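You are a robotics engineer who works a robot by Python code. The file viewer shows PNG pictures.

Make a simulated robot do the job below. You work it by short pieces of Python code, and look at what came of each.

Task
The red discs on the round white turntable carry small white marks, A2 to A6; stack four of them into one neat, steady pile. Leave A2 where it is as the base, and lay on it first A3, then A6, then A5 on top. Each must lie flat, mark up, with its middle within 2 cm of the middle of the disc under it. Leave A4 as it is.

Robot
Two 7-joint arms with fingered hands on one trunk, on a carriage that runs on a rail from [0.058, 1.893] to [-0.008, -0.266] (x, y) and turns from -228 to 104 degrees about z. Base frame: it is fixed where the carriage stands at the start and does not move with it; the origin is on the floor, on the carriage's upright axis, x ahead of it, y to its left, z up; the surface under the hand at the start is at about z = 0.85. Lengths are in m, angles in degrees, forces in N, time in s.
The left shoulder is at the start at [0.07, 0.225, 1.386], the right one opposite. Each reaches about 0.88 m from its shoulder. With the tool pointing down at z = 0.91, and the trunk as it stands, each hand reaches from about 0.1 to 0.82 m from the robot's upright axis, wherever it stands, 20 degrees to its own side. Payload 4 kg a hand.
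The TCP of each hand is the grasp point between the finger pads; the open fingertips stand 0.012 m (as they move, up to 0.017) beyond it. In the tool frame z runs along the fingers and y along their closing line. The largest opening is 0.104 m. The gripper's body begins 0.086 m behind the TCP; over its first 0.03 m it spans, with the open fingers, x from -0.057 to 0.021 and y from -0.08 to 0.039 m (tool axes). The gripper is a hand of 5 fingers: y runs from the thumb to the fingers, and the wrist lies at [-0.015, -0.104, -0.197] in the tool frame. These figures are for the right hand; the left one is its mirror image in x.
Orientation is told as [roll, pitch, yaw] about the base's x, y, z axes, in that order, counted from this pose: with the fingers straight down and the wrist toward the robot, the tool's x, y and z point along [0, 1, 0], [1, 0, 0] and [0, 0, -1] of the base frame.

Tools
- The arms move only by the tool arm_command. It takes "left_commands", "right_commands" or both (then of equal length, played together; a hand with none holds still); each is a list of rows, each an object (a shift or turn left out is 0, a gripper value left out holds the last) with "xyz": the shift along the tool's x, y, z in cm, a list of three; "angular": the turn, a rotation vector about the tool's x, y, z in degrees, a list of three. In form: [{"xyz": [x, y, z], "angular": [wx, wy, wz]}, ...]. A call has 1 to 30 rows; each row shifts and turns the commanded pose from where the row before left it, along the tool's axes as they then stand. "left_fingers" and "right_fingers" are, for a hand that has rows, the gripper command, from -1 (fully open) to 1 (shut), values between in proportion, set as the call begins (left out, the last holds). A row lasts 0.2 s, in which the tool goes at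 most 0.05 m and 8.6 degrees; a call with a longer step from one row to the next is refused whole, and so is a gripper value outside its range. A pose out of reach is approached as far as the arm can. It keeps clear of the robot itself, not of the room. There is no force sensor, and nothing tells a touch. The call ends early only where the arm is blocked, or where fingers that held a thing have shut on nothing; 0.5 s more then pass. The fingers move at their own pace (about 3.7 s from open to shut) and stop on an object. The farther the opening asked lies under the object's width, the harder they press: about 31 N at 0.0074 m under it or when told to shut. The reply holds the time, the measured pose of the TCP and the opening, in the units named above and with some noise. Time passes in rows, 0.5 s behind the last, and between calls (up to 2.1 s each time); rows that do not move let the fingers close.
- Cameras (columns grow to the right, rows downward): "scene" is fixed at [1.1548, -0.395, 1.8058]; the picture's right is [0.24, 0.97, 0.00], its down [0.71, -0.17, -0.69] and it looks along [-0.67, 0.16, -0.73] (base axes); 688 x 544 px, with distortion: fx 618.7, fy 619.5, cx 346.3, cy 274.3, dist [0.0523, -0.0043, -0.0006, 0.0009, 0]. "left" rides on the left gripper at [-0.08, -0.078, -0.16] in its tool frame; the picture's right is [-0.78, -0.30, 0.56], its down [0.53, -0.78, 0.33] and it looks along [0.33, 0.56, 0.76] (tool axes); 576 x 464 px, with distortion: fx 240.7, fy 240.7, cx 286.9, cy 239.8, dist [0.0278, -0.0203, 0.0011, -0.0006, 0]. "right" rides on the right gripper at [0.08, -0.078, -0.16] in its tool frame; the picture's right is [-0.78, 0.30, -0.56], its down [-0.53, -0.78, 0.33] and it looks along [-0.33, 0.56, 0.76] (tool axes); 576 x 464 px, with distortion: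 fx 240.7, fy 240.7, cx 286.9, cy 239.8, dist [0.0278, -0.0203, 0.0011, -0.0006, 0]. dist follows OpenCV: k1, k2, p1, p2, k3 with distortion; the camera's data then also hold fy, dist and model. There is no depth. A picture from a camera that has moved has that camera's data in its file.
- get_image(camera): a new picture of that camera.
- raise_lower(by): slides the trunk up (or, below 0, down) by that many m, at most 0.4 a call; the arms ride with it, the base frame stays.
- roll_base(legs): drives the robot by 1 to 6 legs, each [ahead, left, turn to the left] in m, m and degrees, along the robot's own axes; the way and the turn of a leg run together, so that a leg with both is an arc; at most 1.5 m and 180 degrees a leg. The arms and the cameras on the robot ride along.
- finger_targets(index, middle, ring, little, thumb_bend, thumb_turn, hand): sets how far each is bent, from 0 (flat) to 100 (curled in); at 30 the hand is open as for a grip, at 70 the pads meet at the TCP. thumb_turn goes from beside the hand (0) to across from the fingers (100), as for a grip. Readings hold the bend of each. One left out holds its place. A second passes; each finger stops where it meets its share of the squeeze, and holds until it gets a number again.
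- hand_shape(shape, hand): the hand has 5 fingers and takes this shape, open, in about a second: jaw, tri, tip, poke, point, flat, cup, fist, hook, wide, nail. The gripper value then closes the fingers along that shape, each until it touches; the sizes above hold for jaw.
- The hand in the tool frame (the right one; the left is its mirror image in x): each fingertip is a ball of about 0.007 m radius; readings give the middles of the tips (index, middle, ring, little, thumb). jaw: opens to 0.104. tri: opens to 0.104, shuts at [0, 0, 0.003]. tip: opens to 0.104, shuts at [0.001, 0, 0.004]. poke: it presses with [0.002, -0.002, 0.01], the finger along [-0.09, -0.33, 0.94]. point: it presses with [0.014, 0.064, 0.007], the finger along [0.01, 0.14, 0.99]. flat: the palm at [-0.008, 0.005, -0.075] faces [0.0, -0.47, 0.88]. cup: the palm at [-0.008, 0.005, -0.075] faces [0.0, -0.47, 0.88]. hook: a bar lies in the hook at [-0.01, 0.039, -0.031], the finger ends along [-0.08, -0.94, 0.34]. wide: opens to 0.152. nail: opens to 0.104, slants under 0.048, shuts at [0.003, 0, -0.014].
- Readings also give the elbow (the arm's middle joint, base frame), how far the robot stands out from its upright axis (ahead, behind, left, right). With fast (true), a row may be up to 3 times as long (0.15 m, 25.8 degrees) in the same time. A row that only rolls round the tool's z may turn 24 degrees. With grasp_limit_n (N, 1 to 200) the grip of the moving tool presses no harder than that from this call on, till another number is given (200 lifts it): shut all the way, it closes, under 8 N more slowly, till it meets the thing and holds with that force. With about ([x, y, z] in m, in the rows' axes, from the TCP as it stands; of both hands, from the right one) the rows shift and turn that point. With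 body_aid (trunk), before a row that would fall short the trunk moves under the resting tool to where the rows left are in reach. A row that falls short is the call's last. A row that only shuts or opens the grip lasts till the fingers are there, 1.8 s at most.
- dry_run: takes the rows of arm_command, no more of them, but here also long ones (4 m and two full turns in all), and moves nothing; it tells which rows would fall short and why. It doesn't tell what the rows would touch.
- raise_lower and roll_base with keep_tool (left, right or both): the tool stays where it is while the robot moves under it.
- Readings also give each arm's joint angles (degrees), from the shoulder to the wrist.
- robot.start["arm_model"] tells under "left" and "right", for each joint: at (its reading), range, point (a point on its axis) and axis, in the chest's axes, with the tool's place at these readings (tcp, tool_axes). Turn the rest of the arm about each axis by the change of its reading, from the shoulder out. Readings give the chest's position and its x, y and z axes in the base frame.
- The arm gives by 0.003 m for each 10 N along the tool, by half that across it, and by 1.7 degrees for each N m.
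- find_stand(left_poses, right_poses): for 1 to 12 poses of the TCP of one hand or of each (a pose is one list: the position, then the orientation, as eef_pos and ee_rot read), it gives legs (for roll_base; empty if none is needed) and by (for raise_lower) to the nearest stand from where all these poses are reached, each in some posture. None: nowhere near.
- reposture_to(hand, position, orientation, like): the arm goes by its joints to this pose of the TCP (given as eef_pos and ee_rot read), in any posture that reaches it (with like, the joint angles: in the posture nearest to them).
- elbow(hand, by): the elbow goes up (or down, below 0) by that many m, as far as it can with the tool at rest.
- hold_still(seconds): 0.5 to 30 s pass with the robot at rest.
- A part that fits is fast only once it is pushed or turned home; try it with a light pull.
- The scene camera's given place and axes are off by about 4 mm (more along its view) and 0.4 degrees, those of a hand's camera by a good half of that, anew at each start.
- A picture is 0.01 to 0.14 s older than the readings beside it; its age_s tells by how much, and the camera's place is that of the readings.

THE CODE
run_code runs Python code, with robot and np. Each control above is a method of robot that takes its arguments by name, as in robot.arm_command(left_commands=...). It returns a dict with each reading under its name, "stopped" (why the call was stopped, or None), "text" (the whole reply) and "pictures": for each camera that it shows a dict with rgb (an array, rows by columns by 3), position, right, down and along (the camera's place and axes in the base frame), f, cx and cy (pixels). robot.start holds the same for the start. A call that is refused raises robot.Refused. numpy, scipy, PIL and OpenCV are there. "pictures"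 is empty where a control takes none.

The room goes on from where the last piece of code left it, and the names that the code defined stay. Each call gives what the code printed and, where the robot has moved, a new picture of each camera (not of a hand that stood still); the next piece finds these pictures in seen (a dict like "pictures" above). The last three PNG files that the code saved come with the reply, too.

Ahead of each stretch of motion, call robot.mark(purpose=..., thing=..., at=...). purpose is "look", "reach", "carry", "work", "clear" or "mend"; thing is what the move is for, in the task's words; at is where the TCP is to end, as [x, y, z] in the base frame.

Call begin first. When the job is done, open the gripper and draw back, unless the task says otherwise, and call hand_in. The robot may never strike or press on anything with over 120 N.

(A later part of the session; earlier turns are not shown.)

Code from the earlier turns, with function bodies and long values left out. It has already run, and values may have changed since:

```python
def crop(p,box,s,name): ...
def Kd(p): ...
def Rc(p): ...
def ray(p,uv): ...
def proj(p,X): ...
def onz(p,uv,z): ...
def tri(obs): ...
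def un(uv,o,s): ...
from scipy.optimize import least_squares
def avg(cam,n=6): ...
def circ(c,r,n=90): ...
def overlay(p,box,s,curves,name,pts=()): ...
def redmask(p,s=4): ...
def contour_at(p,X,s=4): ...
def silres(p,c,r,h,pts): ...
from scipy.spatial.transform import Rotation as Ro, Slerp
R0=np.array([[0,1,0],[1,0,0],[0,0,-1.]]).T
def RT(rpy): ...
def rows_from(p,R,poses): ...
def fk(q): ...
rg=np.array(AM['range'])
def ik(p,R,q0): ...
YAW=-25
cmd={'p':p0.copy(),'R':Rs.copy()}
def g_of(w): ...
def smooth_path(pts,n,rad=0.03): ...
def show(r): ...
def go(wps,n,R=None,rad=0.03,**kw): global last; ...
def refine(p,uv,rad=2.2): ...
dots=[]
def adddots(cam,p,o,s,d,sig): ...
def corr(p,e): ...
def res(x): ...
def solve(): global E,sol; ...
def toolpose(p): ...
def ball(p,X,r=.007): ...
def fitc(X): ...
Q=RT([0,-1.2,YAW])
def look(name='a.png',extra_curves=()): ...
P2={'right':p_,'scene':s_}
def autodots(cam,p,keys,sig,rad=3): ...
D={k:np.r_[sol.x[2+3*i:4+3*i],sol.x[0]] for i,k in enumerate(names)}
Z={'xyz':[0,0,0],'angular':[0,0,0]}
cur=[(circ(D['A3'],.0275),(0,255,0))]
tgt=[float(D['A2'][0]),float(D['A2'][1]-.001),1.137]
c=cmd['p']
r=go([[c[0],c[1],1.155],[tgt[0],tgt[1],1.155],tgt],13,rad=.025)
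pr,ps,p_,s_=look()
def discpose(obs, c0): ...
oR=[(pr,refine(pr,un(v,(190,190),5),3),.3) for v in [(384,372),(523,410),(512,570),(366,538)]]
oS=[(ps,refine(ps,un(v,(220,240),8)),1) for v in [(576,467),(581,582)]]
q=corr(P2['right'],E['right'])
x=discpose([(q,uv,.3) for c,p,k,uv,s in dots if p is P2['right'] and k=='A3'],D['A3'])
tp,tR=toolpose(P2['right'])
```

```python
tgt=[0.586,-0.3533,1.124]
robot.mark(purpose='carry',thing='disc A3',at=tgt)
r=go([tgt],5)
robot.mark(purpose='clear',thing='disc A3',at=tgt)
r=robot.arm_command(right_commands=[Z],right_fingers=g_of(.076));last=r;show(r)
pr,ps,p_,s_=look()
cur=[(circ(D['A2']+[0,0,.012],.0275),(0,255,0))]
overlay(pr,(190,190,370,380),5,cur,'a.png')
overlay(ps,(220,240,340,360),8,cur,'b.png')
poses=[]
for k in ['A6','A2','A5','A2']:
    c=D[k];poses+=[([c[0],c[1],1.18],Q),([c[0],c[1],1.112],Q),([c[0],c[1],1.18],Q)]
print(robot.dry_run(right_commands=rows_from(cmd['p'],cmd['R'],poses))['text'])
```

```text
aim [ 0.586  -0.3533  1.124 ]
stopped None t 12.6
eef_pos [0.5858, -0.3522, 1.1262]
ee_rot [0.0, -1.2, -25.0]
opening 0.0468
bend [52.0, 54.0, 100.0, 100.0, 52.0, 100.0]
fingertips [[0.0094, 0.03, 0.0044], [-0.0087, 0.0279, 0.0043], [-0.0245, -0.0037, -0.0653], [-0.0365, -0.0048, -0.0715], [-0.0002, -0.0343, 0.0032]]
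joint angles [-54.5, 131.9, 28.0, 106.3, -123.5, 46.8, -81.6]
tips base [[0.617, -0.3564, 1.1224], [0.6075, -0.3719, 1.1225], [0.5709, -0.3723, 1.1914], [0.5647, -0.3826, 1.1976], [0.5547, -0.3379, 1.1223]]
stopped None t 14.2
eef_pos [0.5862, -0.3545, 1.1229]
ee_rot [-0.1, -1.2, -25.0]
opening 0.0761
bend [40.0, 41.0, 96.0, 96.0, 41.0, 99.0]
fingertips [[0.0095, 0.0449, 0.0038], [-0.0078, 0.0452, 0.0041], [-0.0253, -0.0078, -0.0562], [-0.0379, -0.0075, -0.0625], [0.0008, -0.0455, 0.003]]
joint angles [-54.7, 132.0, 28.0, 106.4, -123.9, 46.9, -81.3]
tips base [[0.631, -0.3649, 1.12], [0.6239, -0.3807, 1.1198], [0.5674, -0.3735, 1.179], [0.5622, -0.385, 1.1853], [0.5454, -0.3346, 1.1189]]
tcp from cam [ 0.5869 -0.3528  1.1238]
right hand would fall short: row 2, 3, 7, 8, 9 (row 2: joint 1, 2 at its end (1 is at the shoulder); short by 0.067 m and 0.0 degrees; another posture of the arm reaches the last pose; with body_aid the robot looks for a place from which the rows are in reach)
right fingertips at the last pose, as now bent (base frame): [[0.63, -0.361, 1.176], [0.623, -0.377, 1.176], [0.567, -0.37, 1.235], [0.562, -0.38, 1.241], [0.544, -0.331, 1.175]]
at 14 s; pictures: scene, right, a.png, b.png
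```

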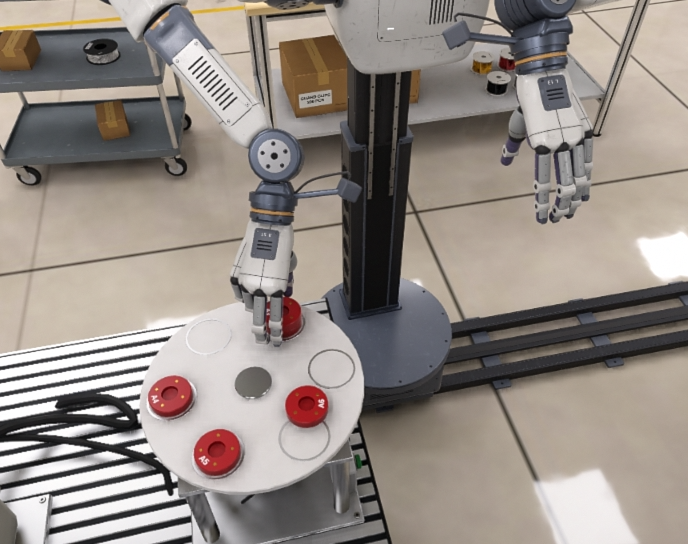

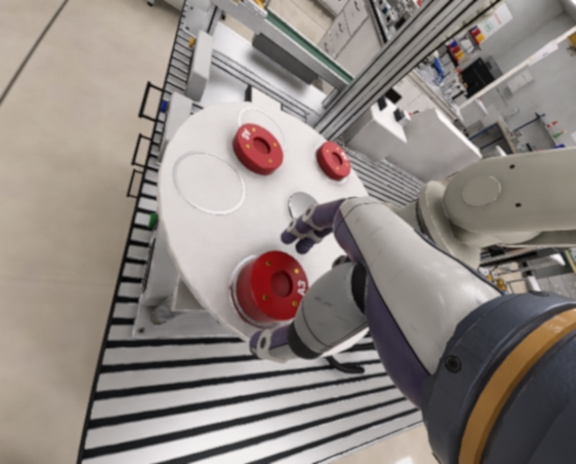

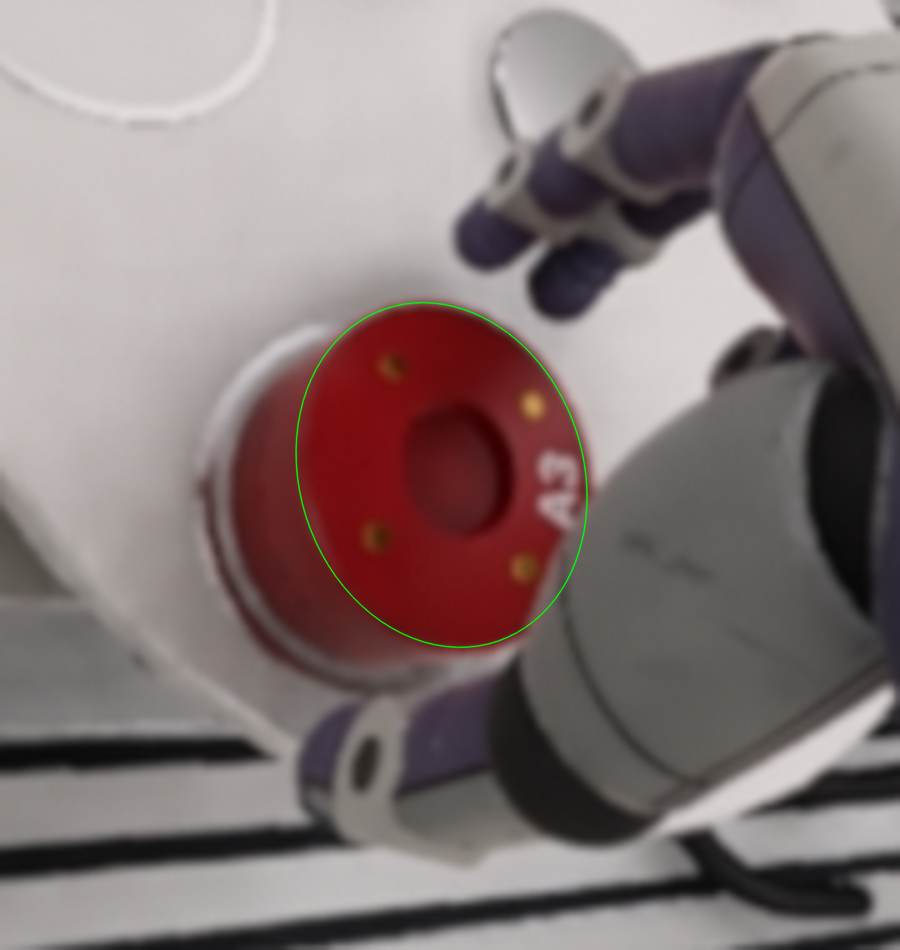

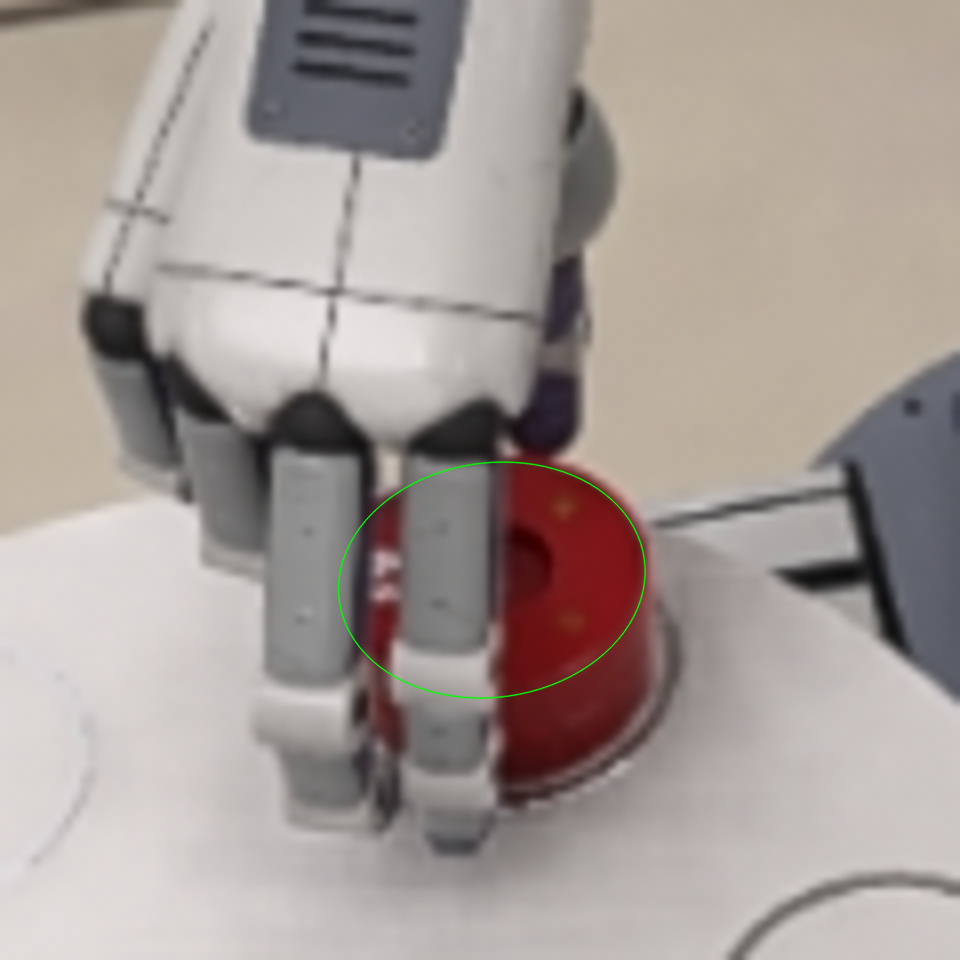

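```python
qn=np.array(last['right_joint angles'])
print(fk(qn)[0],last['right_eef_pos'])
def margin(p,R,head=0,dy=0,dz=0):
    Rb=Ro.from_euler('z',head,degrees=True).as_matrix()
    pp=Rb.T@(np.array(p)-[0.03*dy,dy,dz]);RR=Rb.T@R
    lo=rg[:,0]+5;hi=rg[:,1]-5;lo=lo.copy();hi=hi.copy();lo[1]=92;hi[0]=10
    def f(q):
        a,B,_=fk(q);return np.r_[(a-pp)*1000,Ro.from_matrix(B@RR.T).as_rotvec(degrees=True)*5,(q-qn)*.005]
    r=least_squares(f,np.clip(qn,lo+.01,hi-.01),bounds=(lo,hi),max_nfev=60);return round(np.linalg.norm(r.fun[:6]),1),r.x.round().astype(int).tolist()
for head,dy,dz in [(0,0,0),(0,0,-.1),(0,0,-.15),(0,0,-.2),(10,0,0),(20,0,0),(30,0,0),(10,0,-.1),(15,0,-.1),(20,0,-.1),(20,-.1,0),(30,-.1,0),(30,-.2,0),(0,-.15,-.1)]:
    print(head,dy,dz,[margin(D[k],Q,head,dy,dz) for k in ['A6','A5']])
ps_=[[*map(float,D[k][:2]),z,0,-1.2,YAW] for k in ['A6','A5','A2'] for z in (1.112,1.18)]
print(robot.find_stand(right_poses=ps_)['text'])
```

```text
[ 0.58579707 -0.35305249  1.12246244] [0.5862, -0.3545, 1.1229]
0 0 0 [(np.float64(60.1), [-61, 142, 29, 83, -108, 34, -95]), (np.float64(73.5), [-61, 142, 19, 70, -87, 22, -116])]
0 0 -0.1 [(np.float64(21.7), [-61, 142, 42, 76, -97, 47, -112]), (np.float64(35.4), [-61, 142, 30, 60, -75, 35, -136])]
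0 0 -0.15 [(np.float64(11.6), [-61, 142, 50, 71, -95, 54, -119]), (np.float64(25.5), [-61, 142, 37, 54, -75, 43, -141])]
0 0 -0.2 [(np.float64(7.8), [-61, 142, 58, 67, -95, 62, -124]), (np.float64(21.8), [-61, 142, 46, 49, -77, 51, -146])]
10 0 0 [(np.float64(0.0), [-61, 140, 19, 78, -101, 32, -96]), (np.float64(23.3), [-61, 142, 0, 64, -57, 16, -135])]
20 0 0 [(np.float64(0.0), [-51, 120, 16, 86, -113, 40, -95]), (np.float64(0.0), [-60, 114, 23, 63, -92, 32, -129])]
30 0 0 [(np.float64(0.0), [-26, 118, -19, 92, -114, 31, -88]), (np.float64(0.0), [-21, 103, -15, 69, -95, 32, -129])]
10 0 -0.1 [(np.float64(0.0), [-55, 131, 35, 80, -100, 50, -111]), (np.float64(0.0), [-59, 132, 25, 56, -73, 39, -141])]
15 0 -0.1 [(np.float64(0.0), [-48, 123, 30, 84, -103, 52, -110]), (np.float64(0.0), [-52, 124, 22, 61, -80, 40, -138])]
20 0 -0.1 [(np.float64(0.0), [-38, 115, 23, 88, -107, 54, -110]), (np.float64(0.0), [-43, 114, 20, 65, -89, 44, -137])]
20 -0.1 0 [(np.float64(0.0), [-58, 128, 26, 89, -115, 48, -84]), (np.float64(0.0), [-56, 126, 13, 74, -99, 32, -105])]
30 -0.1 0 [(np.float64(0.0), [-42, 110, 14, 96, -122, 53, -86]), (np.float64(0.0), [-33, 107, 0, 80, -110, 39, -107])]
30 -0.2 0 [(np.float64(0.0), [-54, 125, 24, 96, -117, 55, -74]), (np.float64(0.0), [-47, 115, 14, 86, -114, 45, -91])]
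0 -0.15 -0.1 [(np.float64(85.1), [-61, 142, 52, 91, -109, 53, -94]), (np.float64(61.6), [-61, 142, 44, 77, -100, 45, -109])]
legs: [[-0.0032, -0.1045, 0.0], [0.0, 0.0, 30.0]]
by: 0.0
at 14 s; pictures: scene
```

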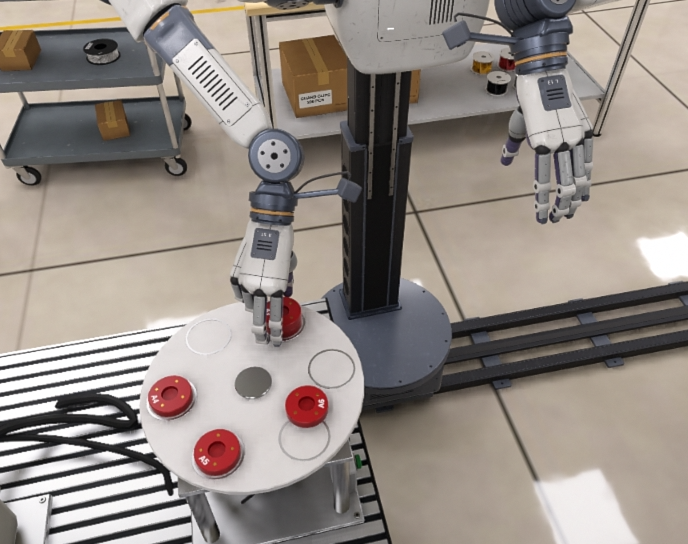

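```python
for k,z in [('A2',1.135),('A2',1.18),('A6',1.112),('A5',1.112),('A5',1.17)]: print(k,z,margin([*D[k][:2],z],Q,25))
tgt=[0.605,-0.352,1.168]
robot.mark(purpose='clear',thing='disc A3',at=tgt)
c=cmd['p'];r=go([[c[0],c[1],1.16],tgt],6,rad=.015)
robot.mark(purpose='reach',thing='disc A6',at=[float(D['A6'][0]),float(D['A6'][1]),1.112])
r=robot.roll_base(legs=[[0,0,25]],keep_tool='right');last=r;print(r['text'])
poses=[]
for k,z in [('A6',1.112),('A2',1.136),('A5',1.112),('A2',1.148)]:
    c=D[k];poses+=[([c[0],c[1],1.175],Q),([c[0],c[1],z],Q),([c[0],c[1],1.175],Q)]
print(robot.dry_run(right_commands=rows_from(np.array(r['right_eef_pos']),RT(r['right_ee_rot']),poses))['text'])
```

```text
A2 1.135 (np.float64(0.0), [-8, 130, -38, 122, -138, 32, -59])
A2 1.18 (np.float64(0.0), [-4, 137, -40, 122, -127, 28, -68])
A6 1.112 (np.float64(0.0), [-40, 109, 10, 89, -118, 44, -98])
A5 1.112 (np.float64(0.0), [-46, 108, 9, 66, -93, 31, -128])
A5 1.17 (np.float64(0.0), [-33, 105, 11, 68, -97, 43, -134])
aim [ 0.605 -0.352  1.168]
stopped None t 15.8
eef_pos [0.6051, -0.3521, 1.1669]
ee_rot [-0.1, -1.2, -25.0]
opening 0.0761
bend [40.0, 41.0, 95.0, 96.0, 41.0, 99.0]
fingertips [[0.0095, 0.0449, 0.0038], [-0.0078, 0.0452, 0.0041], [-0.0251, -0.0075, -0.056], [-0.0379, -0.0075, -0.0625], [0.0008, -0.0455, 0.003]]
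joint angles [-50.0, 134.1, 28.4, 103.3, -114.2, 46.9, -89.1]
tips base [[0.6499, -0.3625, 1.164], [0.6428, -0.3783, 1.1638], [0.5867, -0.3711, 1.2228], [0.5811, -0.3826, 1.2293], [0.5643, -0.3322, 1.1629]]
time: 18.6
left_eef_pos: [0.5902, 0.1342, 1.3038]
left_ee_rot: [0.0, 0.0, 14.5]
left_opening: 0.1035
left_shape: jaw
left_bend: [30.0, 30.0, 30.0, 30.0, 30.0, 97.0]
left_fingertips: [[-0.006, 0.058, 0.0036], [0.0102, 0.0602, 0.0039], [0.0272, 0.0598, -0.0002], [0.0428, 0.0572, -0.0191], [0.0003, -0.0588, 0.0018]]
left_joint angles: [105.9, 15.5, -91.2, 88.5, 69.7, -82.8, 74.6]
left_elbow: [0.3052, 0.3842, 1.4744]
right_eef_pos: [0.6032, -0.3537, 1.1676]
right_ee_rot: [0.1, -1.2, -25.3]
right_opening: 0.0761
right_shape: tri
right_bend: [40.0, 41.0, 95.0, 96.0, 41.0, 99.0]
right_fingertips: [[0.0095, 0.0449, 0.0038], [-0.0078, 0.0452, 0.0041], [-0.0251, -0.0075, -0.056], [-0.0379, -0.0075, -0.0625], [0.0008, -0.0455, 0.003]]
right_joint angles: [-21.1, 104.9, 7.1, 113.7, -123.1, 60.5, -96.8]
right_elbow: [0.256, -0.5041, 1.4624]
trunk travel left (down, up): [-0.881, 0.059]
robot x, y, heading: [-0.0006, 0.0054, 14.3]
stands out: [0.714, 0.257, 2.065, 0.626]
chest position: [-0.0, 0.0006, 1.3851]
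chest axes: [[0.968, 0.2509, 0.0], [-0.2509, 0.968, 0.0001], [0.0, -0.0001, 1.0]]
cut short: leg 1
every row is in reach
right fingertips at the last pose, as now bent (base frame): [[0.631, -0.362, 1.171], [0.624, -0.378, 1.171], [0.569, -0.37, 1.23], [0.562, -0.381, 1.236], [0.545, -0.332, 1.17]]
at 19 s; pictures: scene, right, left
```

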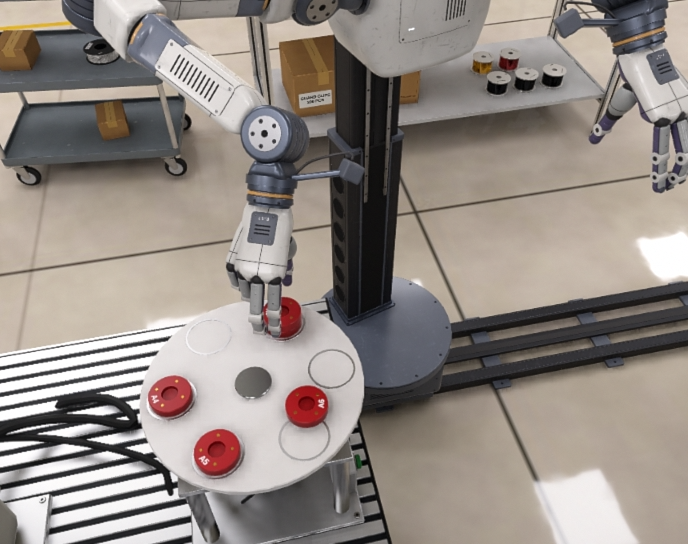

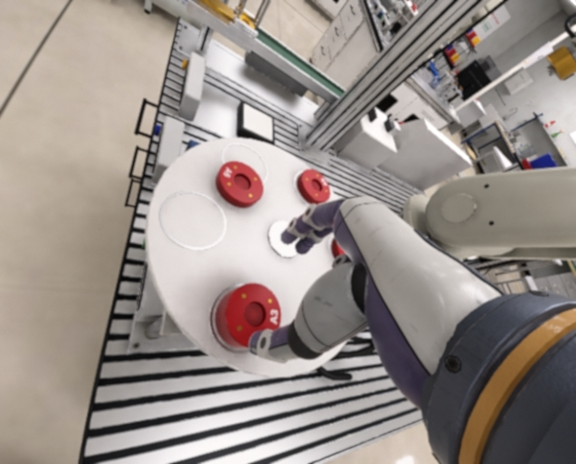

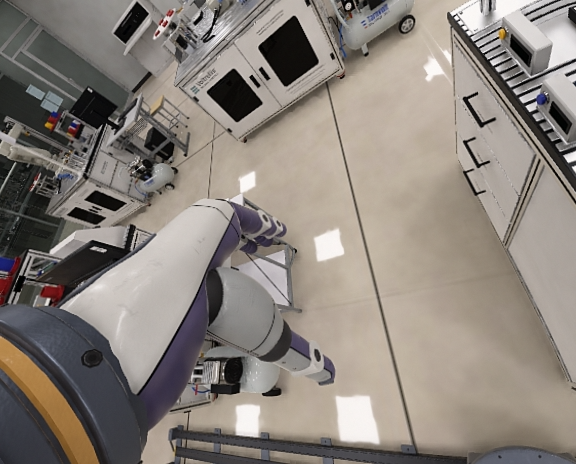

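```python
tp,tR=toolpose(seen['right']);print(tp,Ro.from_matrix(tR@R0.T).as_euler('xyz',degrees=True))
cmd['p']=(np.array(last['right_eef_pos'])+tp-[.0007,0,0])/2;cmd['R']=RT([0.1,-1.2,-25.3])
tgt=[float(D['A6'][0]+.001),float(D['A6'][1]-.0015),1.112]
robot.mark(purpose='reach',thing='disc A6',at=tgt)
r=go([[tgt[0],tgt[1],1.165],tgt],13,R=Q,rad=.03)
pr,ps,p_,s_=look()
cur=[(circ(D['A6'],.0275),(0,255,0))]
overlay(pr,(190,190,370,380),5,cur,'a.png')
overlay(ps,(240,340,360,460),8,cur,'b.png')
```

```text
[ 0.60477861 -0.35493627  1.16608769] [  0.14072572  -1.27323793 -25.16221035]
aim [ 0.736  -0.3461  1.112 ]
stopped None t 21.4
eef_pos [0.7381, -0.3476, 1.1114]
ee_rot [0.1, -1.2, -25.3]
opening 0.0761
bend [40.0, 41.0, 95.0, 96.0, 41.0, 99.0]
fingertips [[0.0095, 0.0449, 0.0038], [-0.0078, 0.0452, 0.0041], [-0.0251, -0.0075, -0.056], [-0.0379, -0.0075, -0.0625], [0.0008, -0.0455, 0.003]]
joint angles [-59.6, 127.9, 24.5, 81.1, -108.7, 38.8, -97.2]
tips base [[0.7828, -0.3582, 1.1086], [0.7757, -0.374, 1.1082], [0.7195, -0.3667, 1.1672], [0.7139, -0.3782, 1.1737], [0.6974, -0.3275, 1.1074]]
tcp from cam [ 0.7396 -0.3463  1.1123]
at 21 s; pictures: scene, right, a.png, b.png
```

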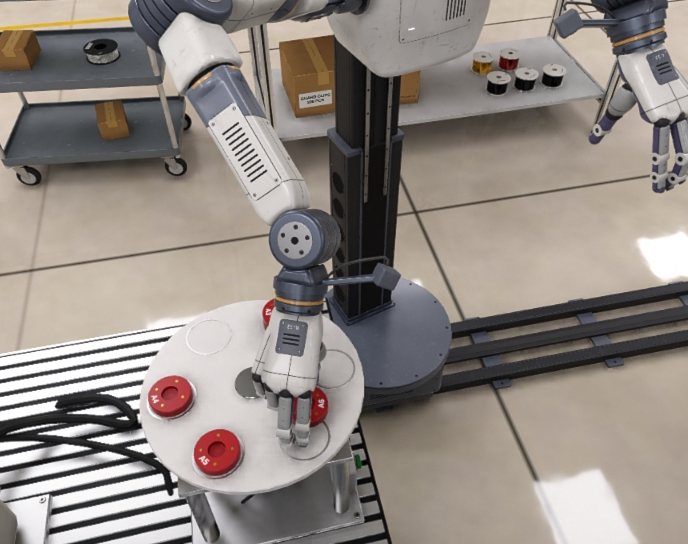

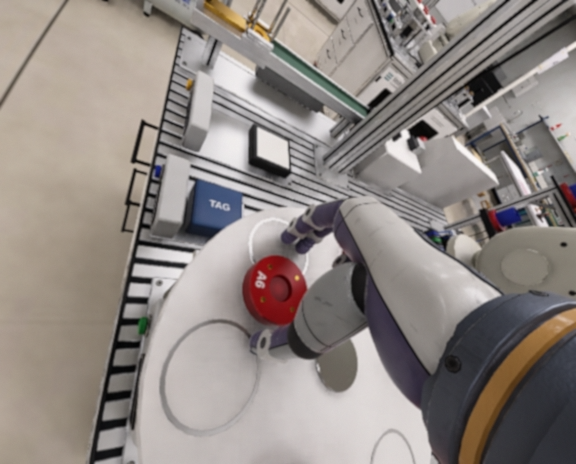

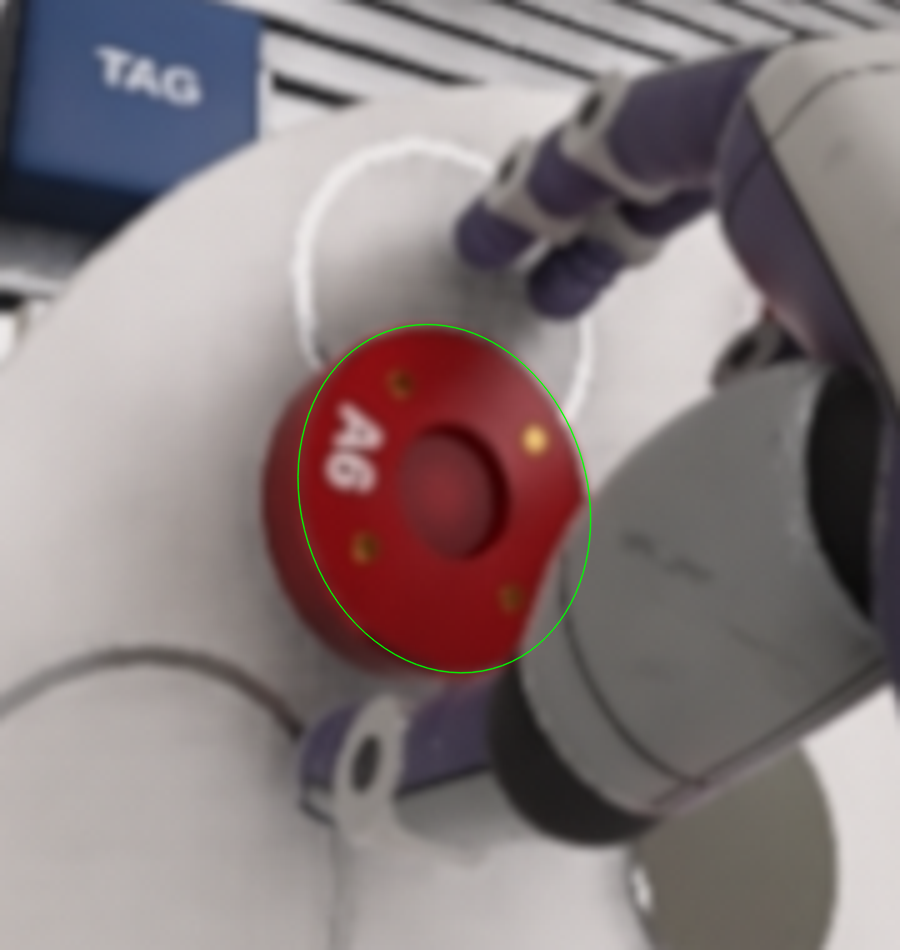

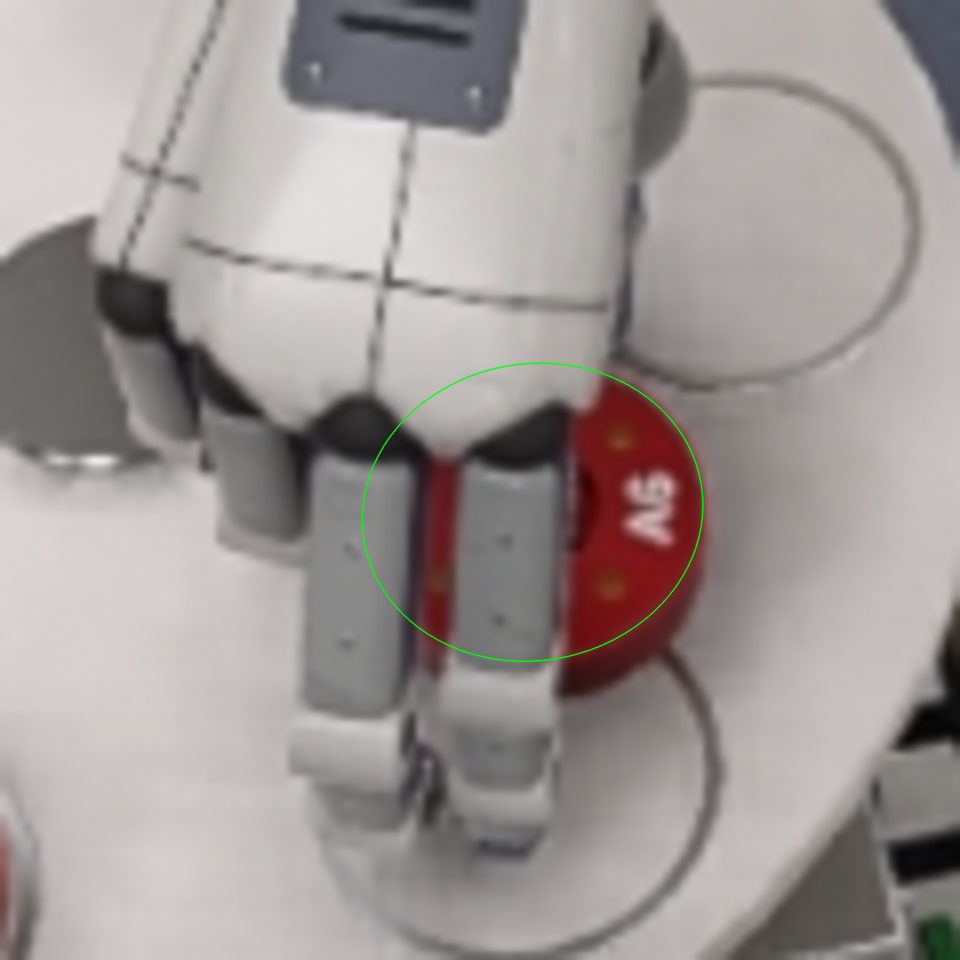

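```python
oR=[(pr,refine(pr,un(v,(190,190),5),3),.3) for v in [(400,383),(535,439),(510,598),(364,548)]]
x=discpose(oR,D['A6']);tp,tR=toolpose(p_);print('in tool',(tR.T@(x[:3]-tp)).round(4))
cmd['p']=np.array([0.7382,-0.3470,1.112]);cmd['R']=RT([0.1,-1.2,-25.3])
r=robot.arm_command(right_commands=[{'xyz':[0,-.25,0],'angular':[0,0,0]},Z],right_fingers=1,grasp_limit_n=10);last=r;show(r)
cmd['p']=cmd['p']+cmd['R']@np.array([0,-.0025,0])
if 0.043<r['right_opening']<0.050:
    tgt=[0.5865,-0.353,1.147]
    robot.mark(purpose='carry',thing='disc A6',at=[tgt[0],tgt[1],1.136])
    c=cmd['p'];r=go([[c[0],c[1],1.165],[tgt[0],tgt[1],1.165],tgt],15,rad=.025)
pr,ps,p_,s_=look()
cur=[(circ(D['A2']+[0,0,.012],.0275),(0,255,0))]
overlay(pr,(190,190,370,380),5,cur,'a.png')
overlay(ps,(220,240,340,360),8,cur,'b.png')
```

```text
centre [ 0.7349 -0.3449  1.1111] tilt x,y [-1.5 -0.7] rms 0.06
in tool [-0.0007 -0.0049  0.0011]
stopped None t 22.3
eef_pos [0.7342, -0.346, 1.1121]
ee_rot [0.1, -1.1, -25.3]
opening 0.0588
bend [47.0, 50.0, 95.0, 96.0, 47.0, 99.0]
fingertips [[0.0092, 0.0361, 0.004], [-0.0089, 0.0341, 0.0044], [-0.0251, -0.0075, -0.056], [-0.0379, -0.0075, -0.0625], [-0.0001, -0.0391, 0.003]]
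joint angles [-59.2, 127.7, 24.3, 81.9, -109.2, 39.0, -96.7]
tips base [[0.7708, -0.3531, 1.1088], [0.7613, -0.3686, 1.1083], [0.7157, -0.3651, 1.1679], [0.7101, -0.3766, 1.1744], [0.6989, -0.3294, 1.1083]]
tcp from cam [ 0.7361 -0.3454  1.112 ]
at 23 s; pictures: scene, right, a.png, b.png
```

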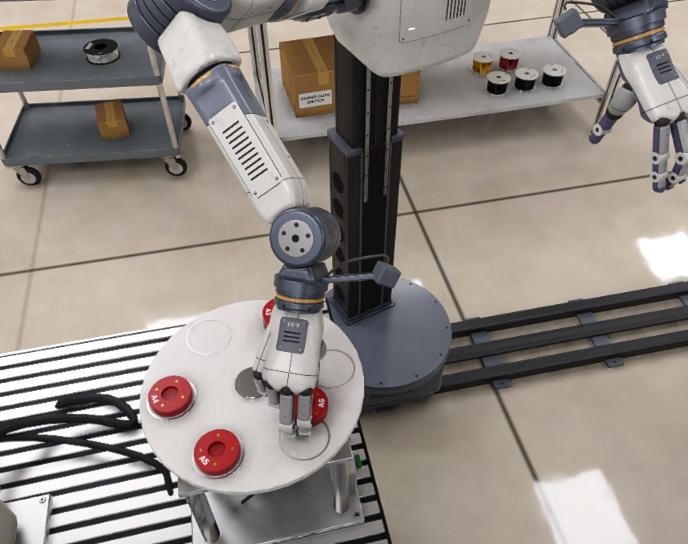

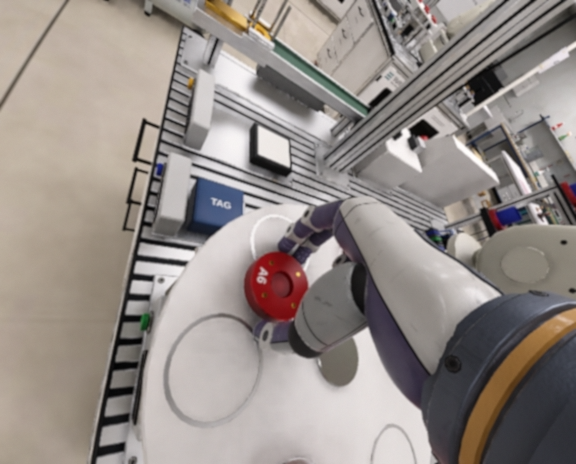

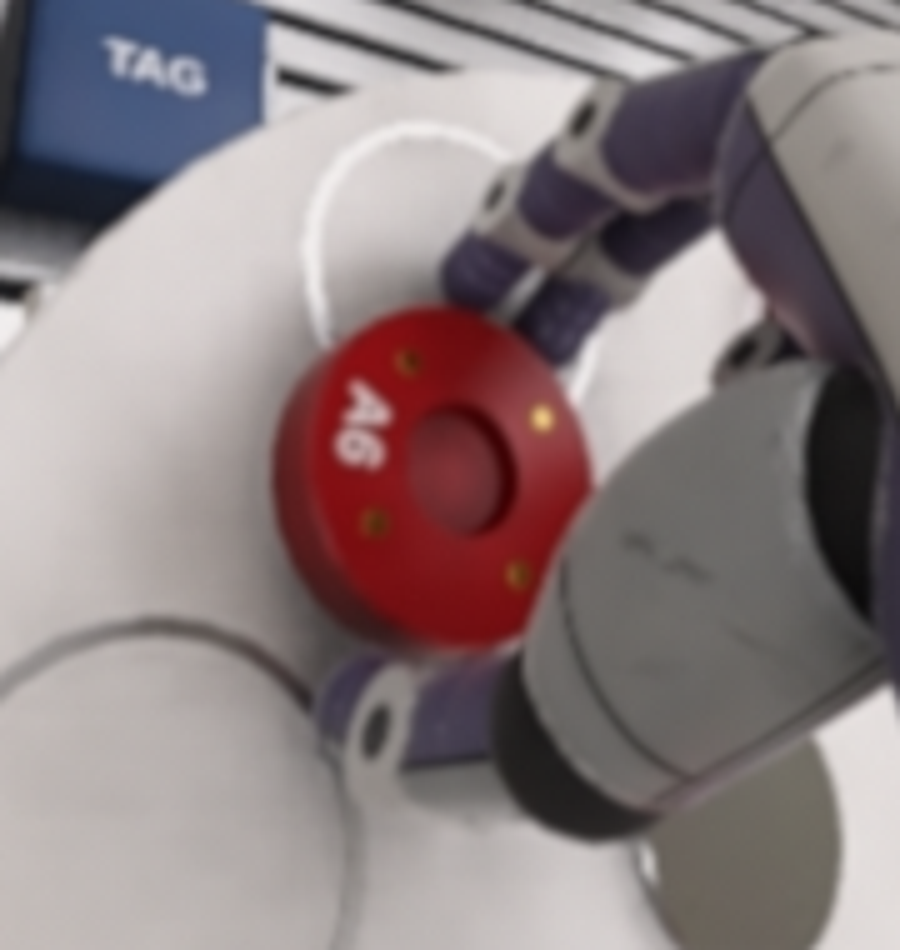

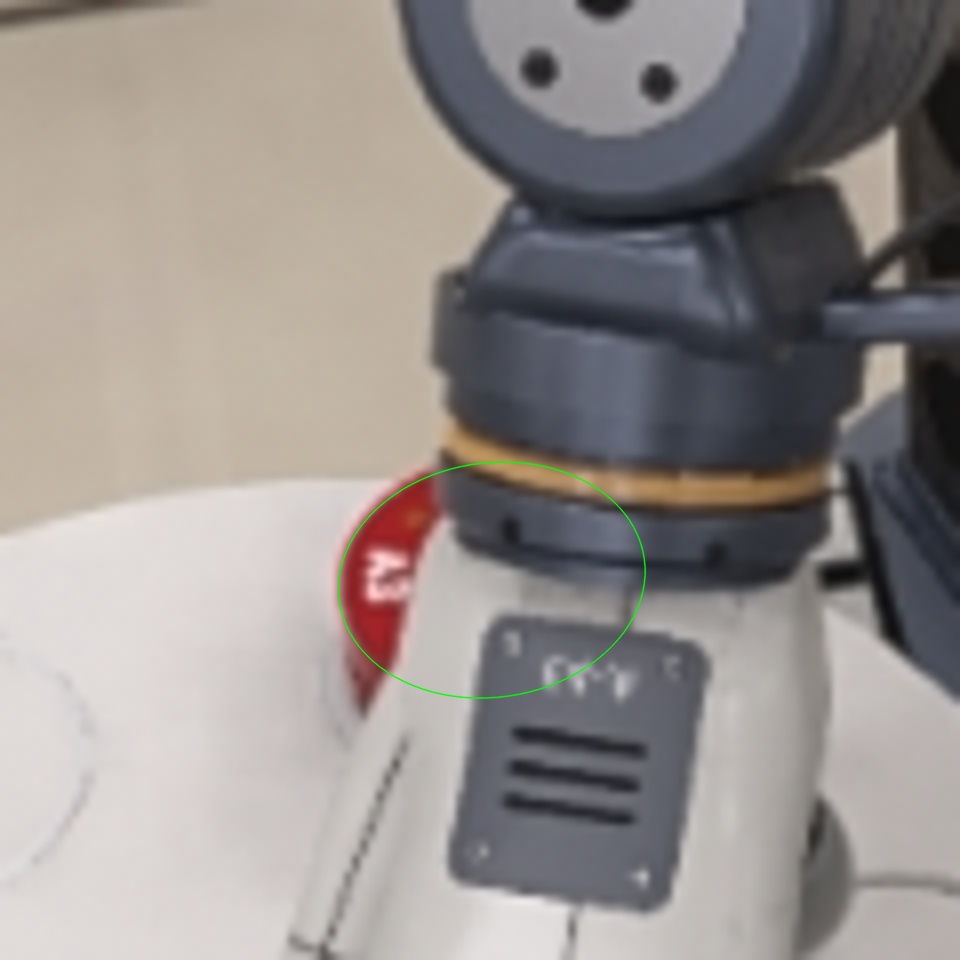

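```python
r=robot.arm_command(right_commands=[Z]*4,right_fingers=1,grasp_limit_n=10);last=r;show(r)
if 0.043<r['right_opening']<0.050:
    tgt=[0.5865,-0.353,1.147]
    robot.mark(purpose='carry',thing='disc A6',at=[tgt[0],tgt[1],1.136])
    c=cmd['p'];r=go([[c[0],c[1],1.165],[tgt[0],tgt[1],1.165],tgt],15,rad=.025)
pr,ps,p_,s_=look()
cur=[(circ(D['A2']+[0,0,.012],.0275),(0,255,0))]
overlay(pr,(190,190,370,380),5,cur,'a.png')
overlay(ps,(220,240,340,360),8,cur,'b.png')
```

```text
stopped None t 23.9
eef_pos [0.734, -0.3461, 1.1123]
ee_rot [0.1, -1.1, -25.3]
opening 0.0469
bend [53.0, 53.0, 100.0, 100.0, 51.0, 100.0]
fingertips [[0.009, 0.0293, 0.0042], [-0.0081, 0.0289, 0.0045], [-0.0253, -0.0066, -0.0631], [-0.0358, -0.0081, -0.068], [0.0001, -0.0352, 0.0028]]
joint angles [-59.1, 127.6, 24.2, 82.1, -109.4, 39.1, -96.5]
tips base [[0.7644, -0.3505, 1.1087], [0.7567, -0.3658, 1.1083], [0.7161, -0.3657, 1.1752], [0.7101, -0.3746, 1.1801], [0.7023, -0.331, 1.1088]]
aim [ 0.5865 -0.353   1.147 ]
stopped stopped in row 6 (right hand): the held thing left the tool; the commanded pose is now the measured one t 25.5
eef_pos [0.7093, -0.3461, 1.164]
ee_rot [0.2, -1.5, -25.3]
opening 0.0268
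bend [61.0, 62.0, 97.0, 98.0, 59.0, 100.0]
fingertips [[0.0085, 0.0199, 0.0034], [-0.0099, 0.0176, 0.0032], [-0.0251, -0.0072, -0.0581], [-0.0354, -0.0088, -0.0645], [-0.0003, -0.0195, 0.0011]]
joint angles [-46.9, 123.8, 21.0, 90.3, -108.8, 45.3, -99.2]
tips base [[0.731, -0.3469, 1.1612], [0.7211, -0.3626, 1.1612], [0.6906, -0.3653, 1.2218], [0.6846, -0.3738, 1.2281], [0.6916, -0.338, 1.1624]]
time: 25.5
left_eef_pos: [0.5898, 0.1344, 1.3038]
left_ee_rot: [-0.1, 0.0, 14.5]
left_opening: 0.1035
left_shape: jaw
left_bend: [30.0, 30.0, 30.0, 30.0, 30.0, 97.0]
left_fingertips: [[-0.006, 0.058, 0.0036], [0.0102, 0.0602, 0.0039], [0.0272, 0.0598, -0.0002], [0.0428, 0.0572, -0.0191], [0.0003, -0.0588, 0.0018]]
left_joint angles: [105.9, 15.5, -91.2, 88.5, 69.7, -82.8, 74.6]
left_elbow: [0.3027, 0.3868, 1.4779]
right_eef_pos: [0.7093, -0.3461, 1.164]
right_ee_rot: [0.2, -1.5, -25.3]
right_opening: 0.0268
right_shape: tri
right_bend: [61.0, 62.0, 97.0, 98.0, 59.0, 100.0]
right_fingertips: [[0.0085, 0.0199, 0.0034], [-0.0099, 0.0176, 0.0032], [-0.0251, -0.0072, -0.0581], [-0.0354, -0.0088, -0.0645], [-0.0003, -0.0195, 0.0011]]
right_joint angles: [-46.9, 123.8, 21.0, 90.3, -108.8, 45.3, -99.2]
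right_elbow: [0.3438, -0.4322, 1.5044]
right joints allow a turn about the tool's z of: [80.0, -40.0]
trunk travel left (down, up): [-0.881, 0.059]
robot x, y, heading: [-0.0006, 0.0054, 14.3]
stands out: [0.714, 0.257, 2.065, 0.577]
chest position: [-0.0004, 0.0001, 1.3864]
chest axes: [[0.968, 0.251, 0.0009], [-0.251, 0.968, 0.0001], [-0.0008, -0.0004, 1.0]]
stopped in row 6 (right hand): the held thing left the tool; the commanded pose is now the measured one
tcp from cam [ 0.7103 -0.3458  1.1645]
at 26 s; pictures: scene, right, a.png, b.png
```

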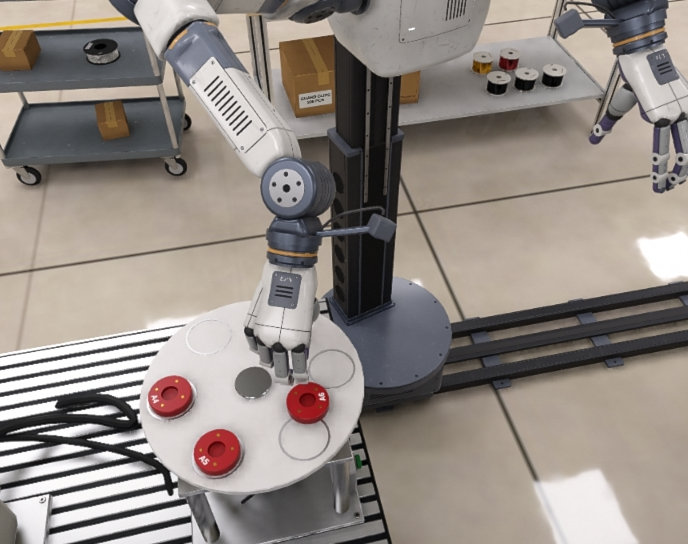

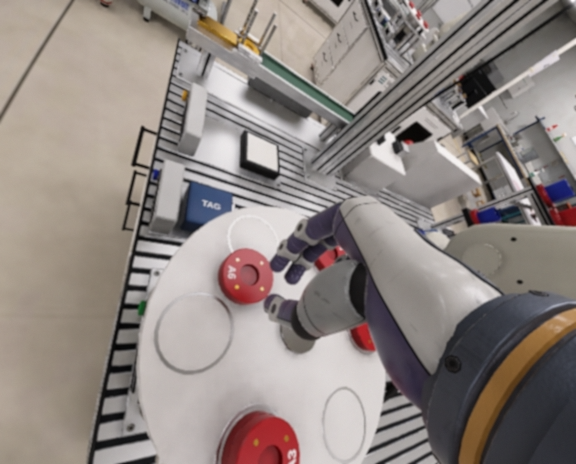

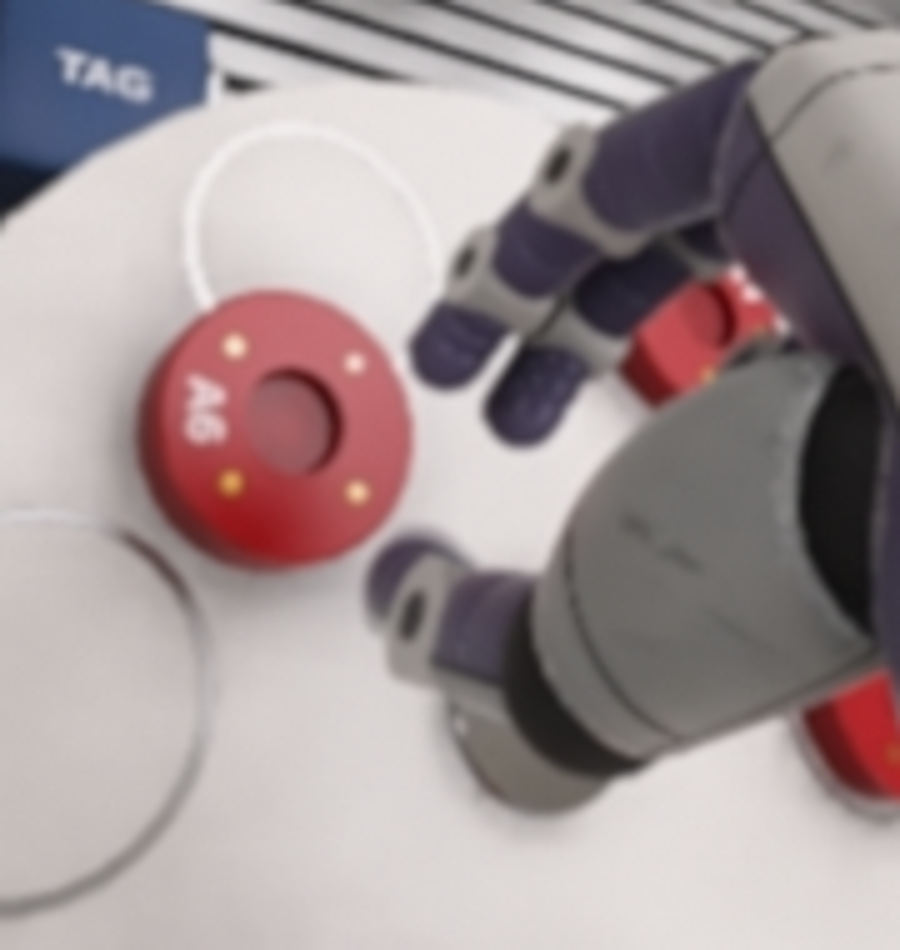

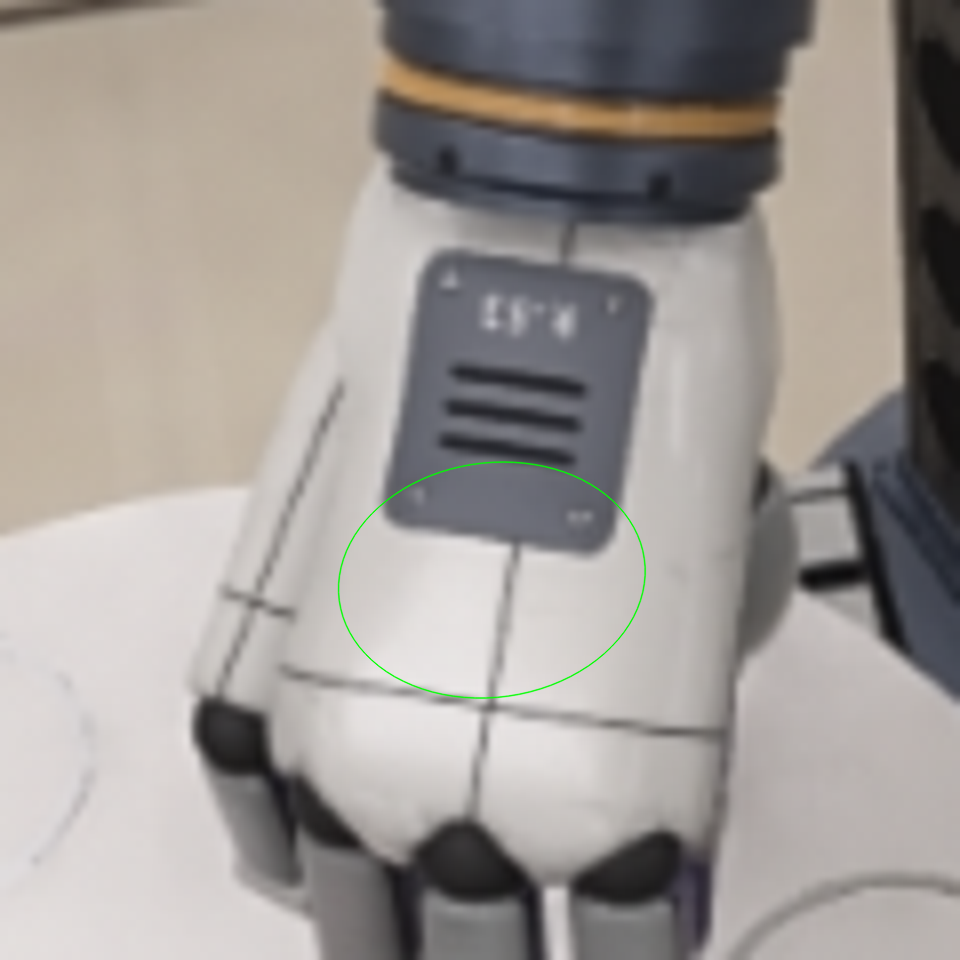

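```python
oR=[(pr,refine(pr,un(v,(190,190),5),3),.3) for v in [(234,345),(355,362),(358,492),(231,483)]]
x=discpose(oR,np.array([.73,-.343,1.111]))
pts=contour_at(ps,x[:3])
rr=least_squares(lambda y:silres(ps,[y[0],y[1],D['A6'][2]],.0275,.012,pts),x[:2],x_scale=.001,loss='soft_l1');print('scene',rr.x.round(4))
D['A6'][:2]=(rr.x+x[:2])/2
cmd['p']=np.array([0.7095,-0.346,1.1642]);cmd['R']=RT([0.2,-1.5,-25.3])
Q2=RT([0.1,-2.0,-25.3])
tgt=[float(D['A6'][0]+.0005),float(D['A6'][1]-.0015),1.135]
robot.mark(purpose='mend',thing='disc A6',at=[tgt[0],tgt[1],1.1095])
r=go([[tgt[0],tgt[1],1.158],tgt],10,R=Q2,rad=.015,right_fingers=g_of(.074))
pr,ps,p_,s_=look()
def fkb(r):
    p,R,_=fk(np.array(r['right_joint angles']));A=np.array(r['chest axes']).T
    return (A@(p-[0,0,1.3861])+r['chest position']).round(4)
print('fk',fkb(r))
overlay(pr,(190,190,370,380),5,[(circ(D['A6'],.0275),(0,255,0))],'a.png')
```

```text
centre [ 0.7294 -0.3408  1.114 ] tilt x,y [2.5 1. ] rms 0.25
scene [ 0.7305 -0.3421]
aim [ 0.7304 -0.343   1.135 ]
stopped None t 28.4
eef_pos [0.7299, -0.3434, 1.1342]
ee_rot [0.2, -1.7, -25.3]
opening 0.0705
bend [42.0, 42.0, 95.0, 96.0, 44.0, 99.0]
fingertips [[0.0091, 0.0436, 0.0045], [-0.0078, 0.0448, 0.0041], [-0.0246, -0.0066, -0.0557], [-0.0356, -0.0088, -0.062], [-0.0005, -0.044, 0.0031]]
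joint angles [-54.5, 127.2, 22.5, 84.7, -108.8, 40.8, -96.9]
tips base [[0.7733, -0.3538, 1.131], [0.7672, -0.3696, 1.1314], [0.7118, -0.3623, 1.1896], [0.705, -0.3712, 1.1958], [0.69, -0.3251, 1.1298]]
tcp from cam [ 0.7304 -0.3445  1.1348]
fk [ 0.7317 -0.344   1.135 ]
at 28 s; pictures: scene, right, a.png
```

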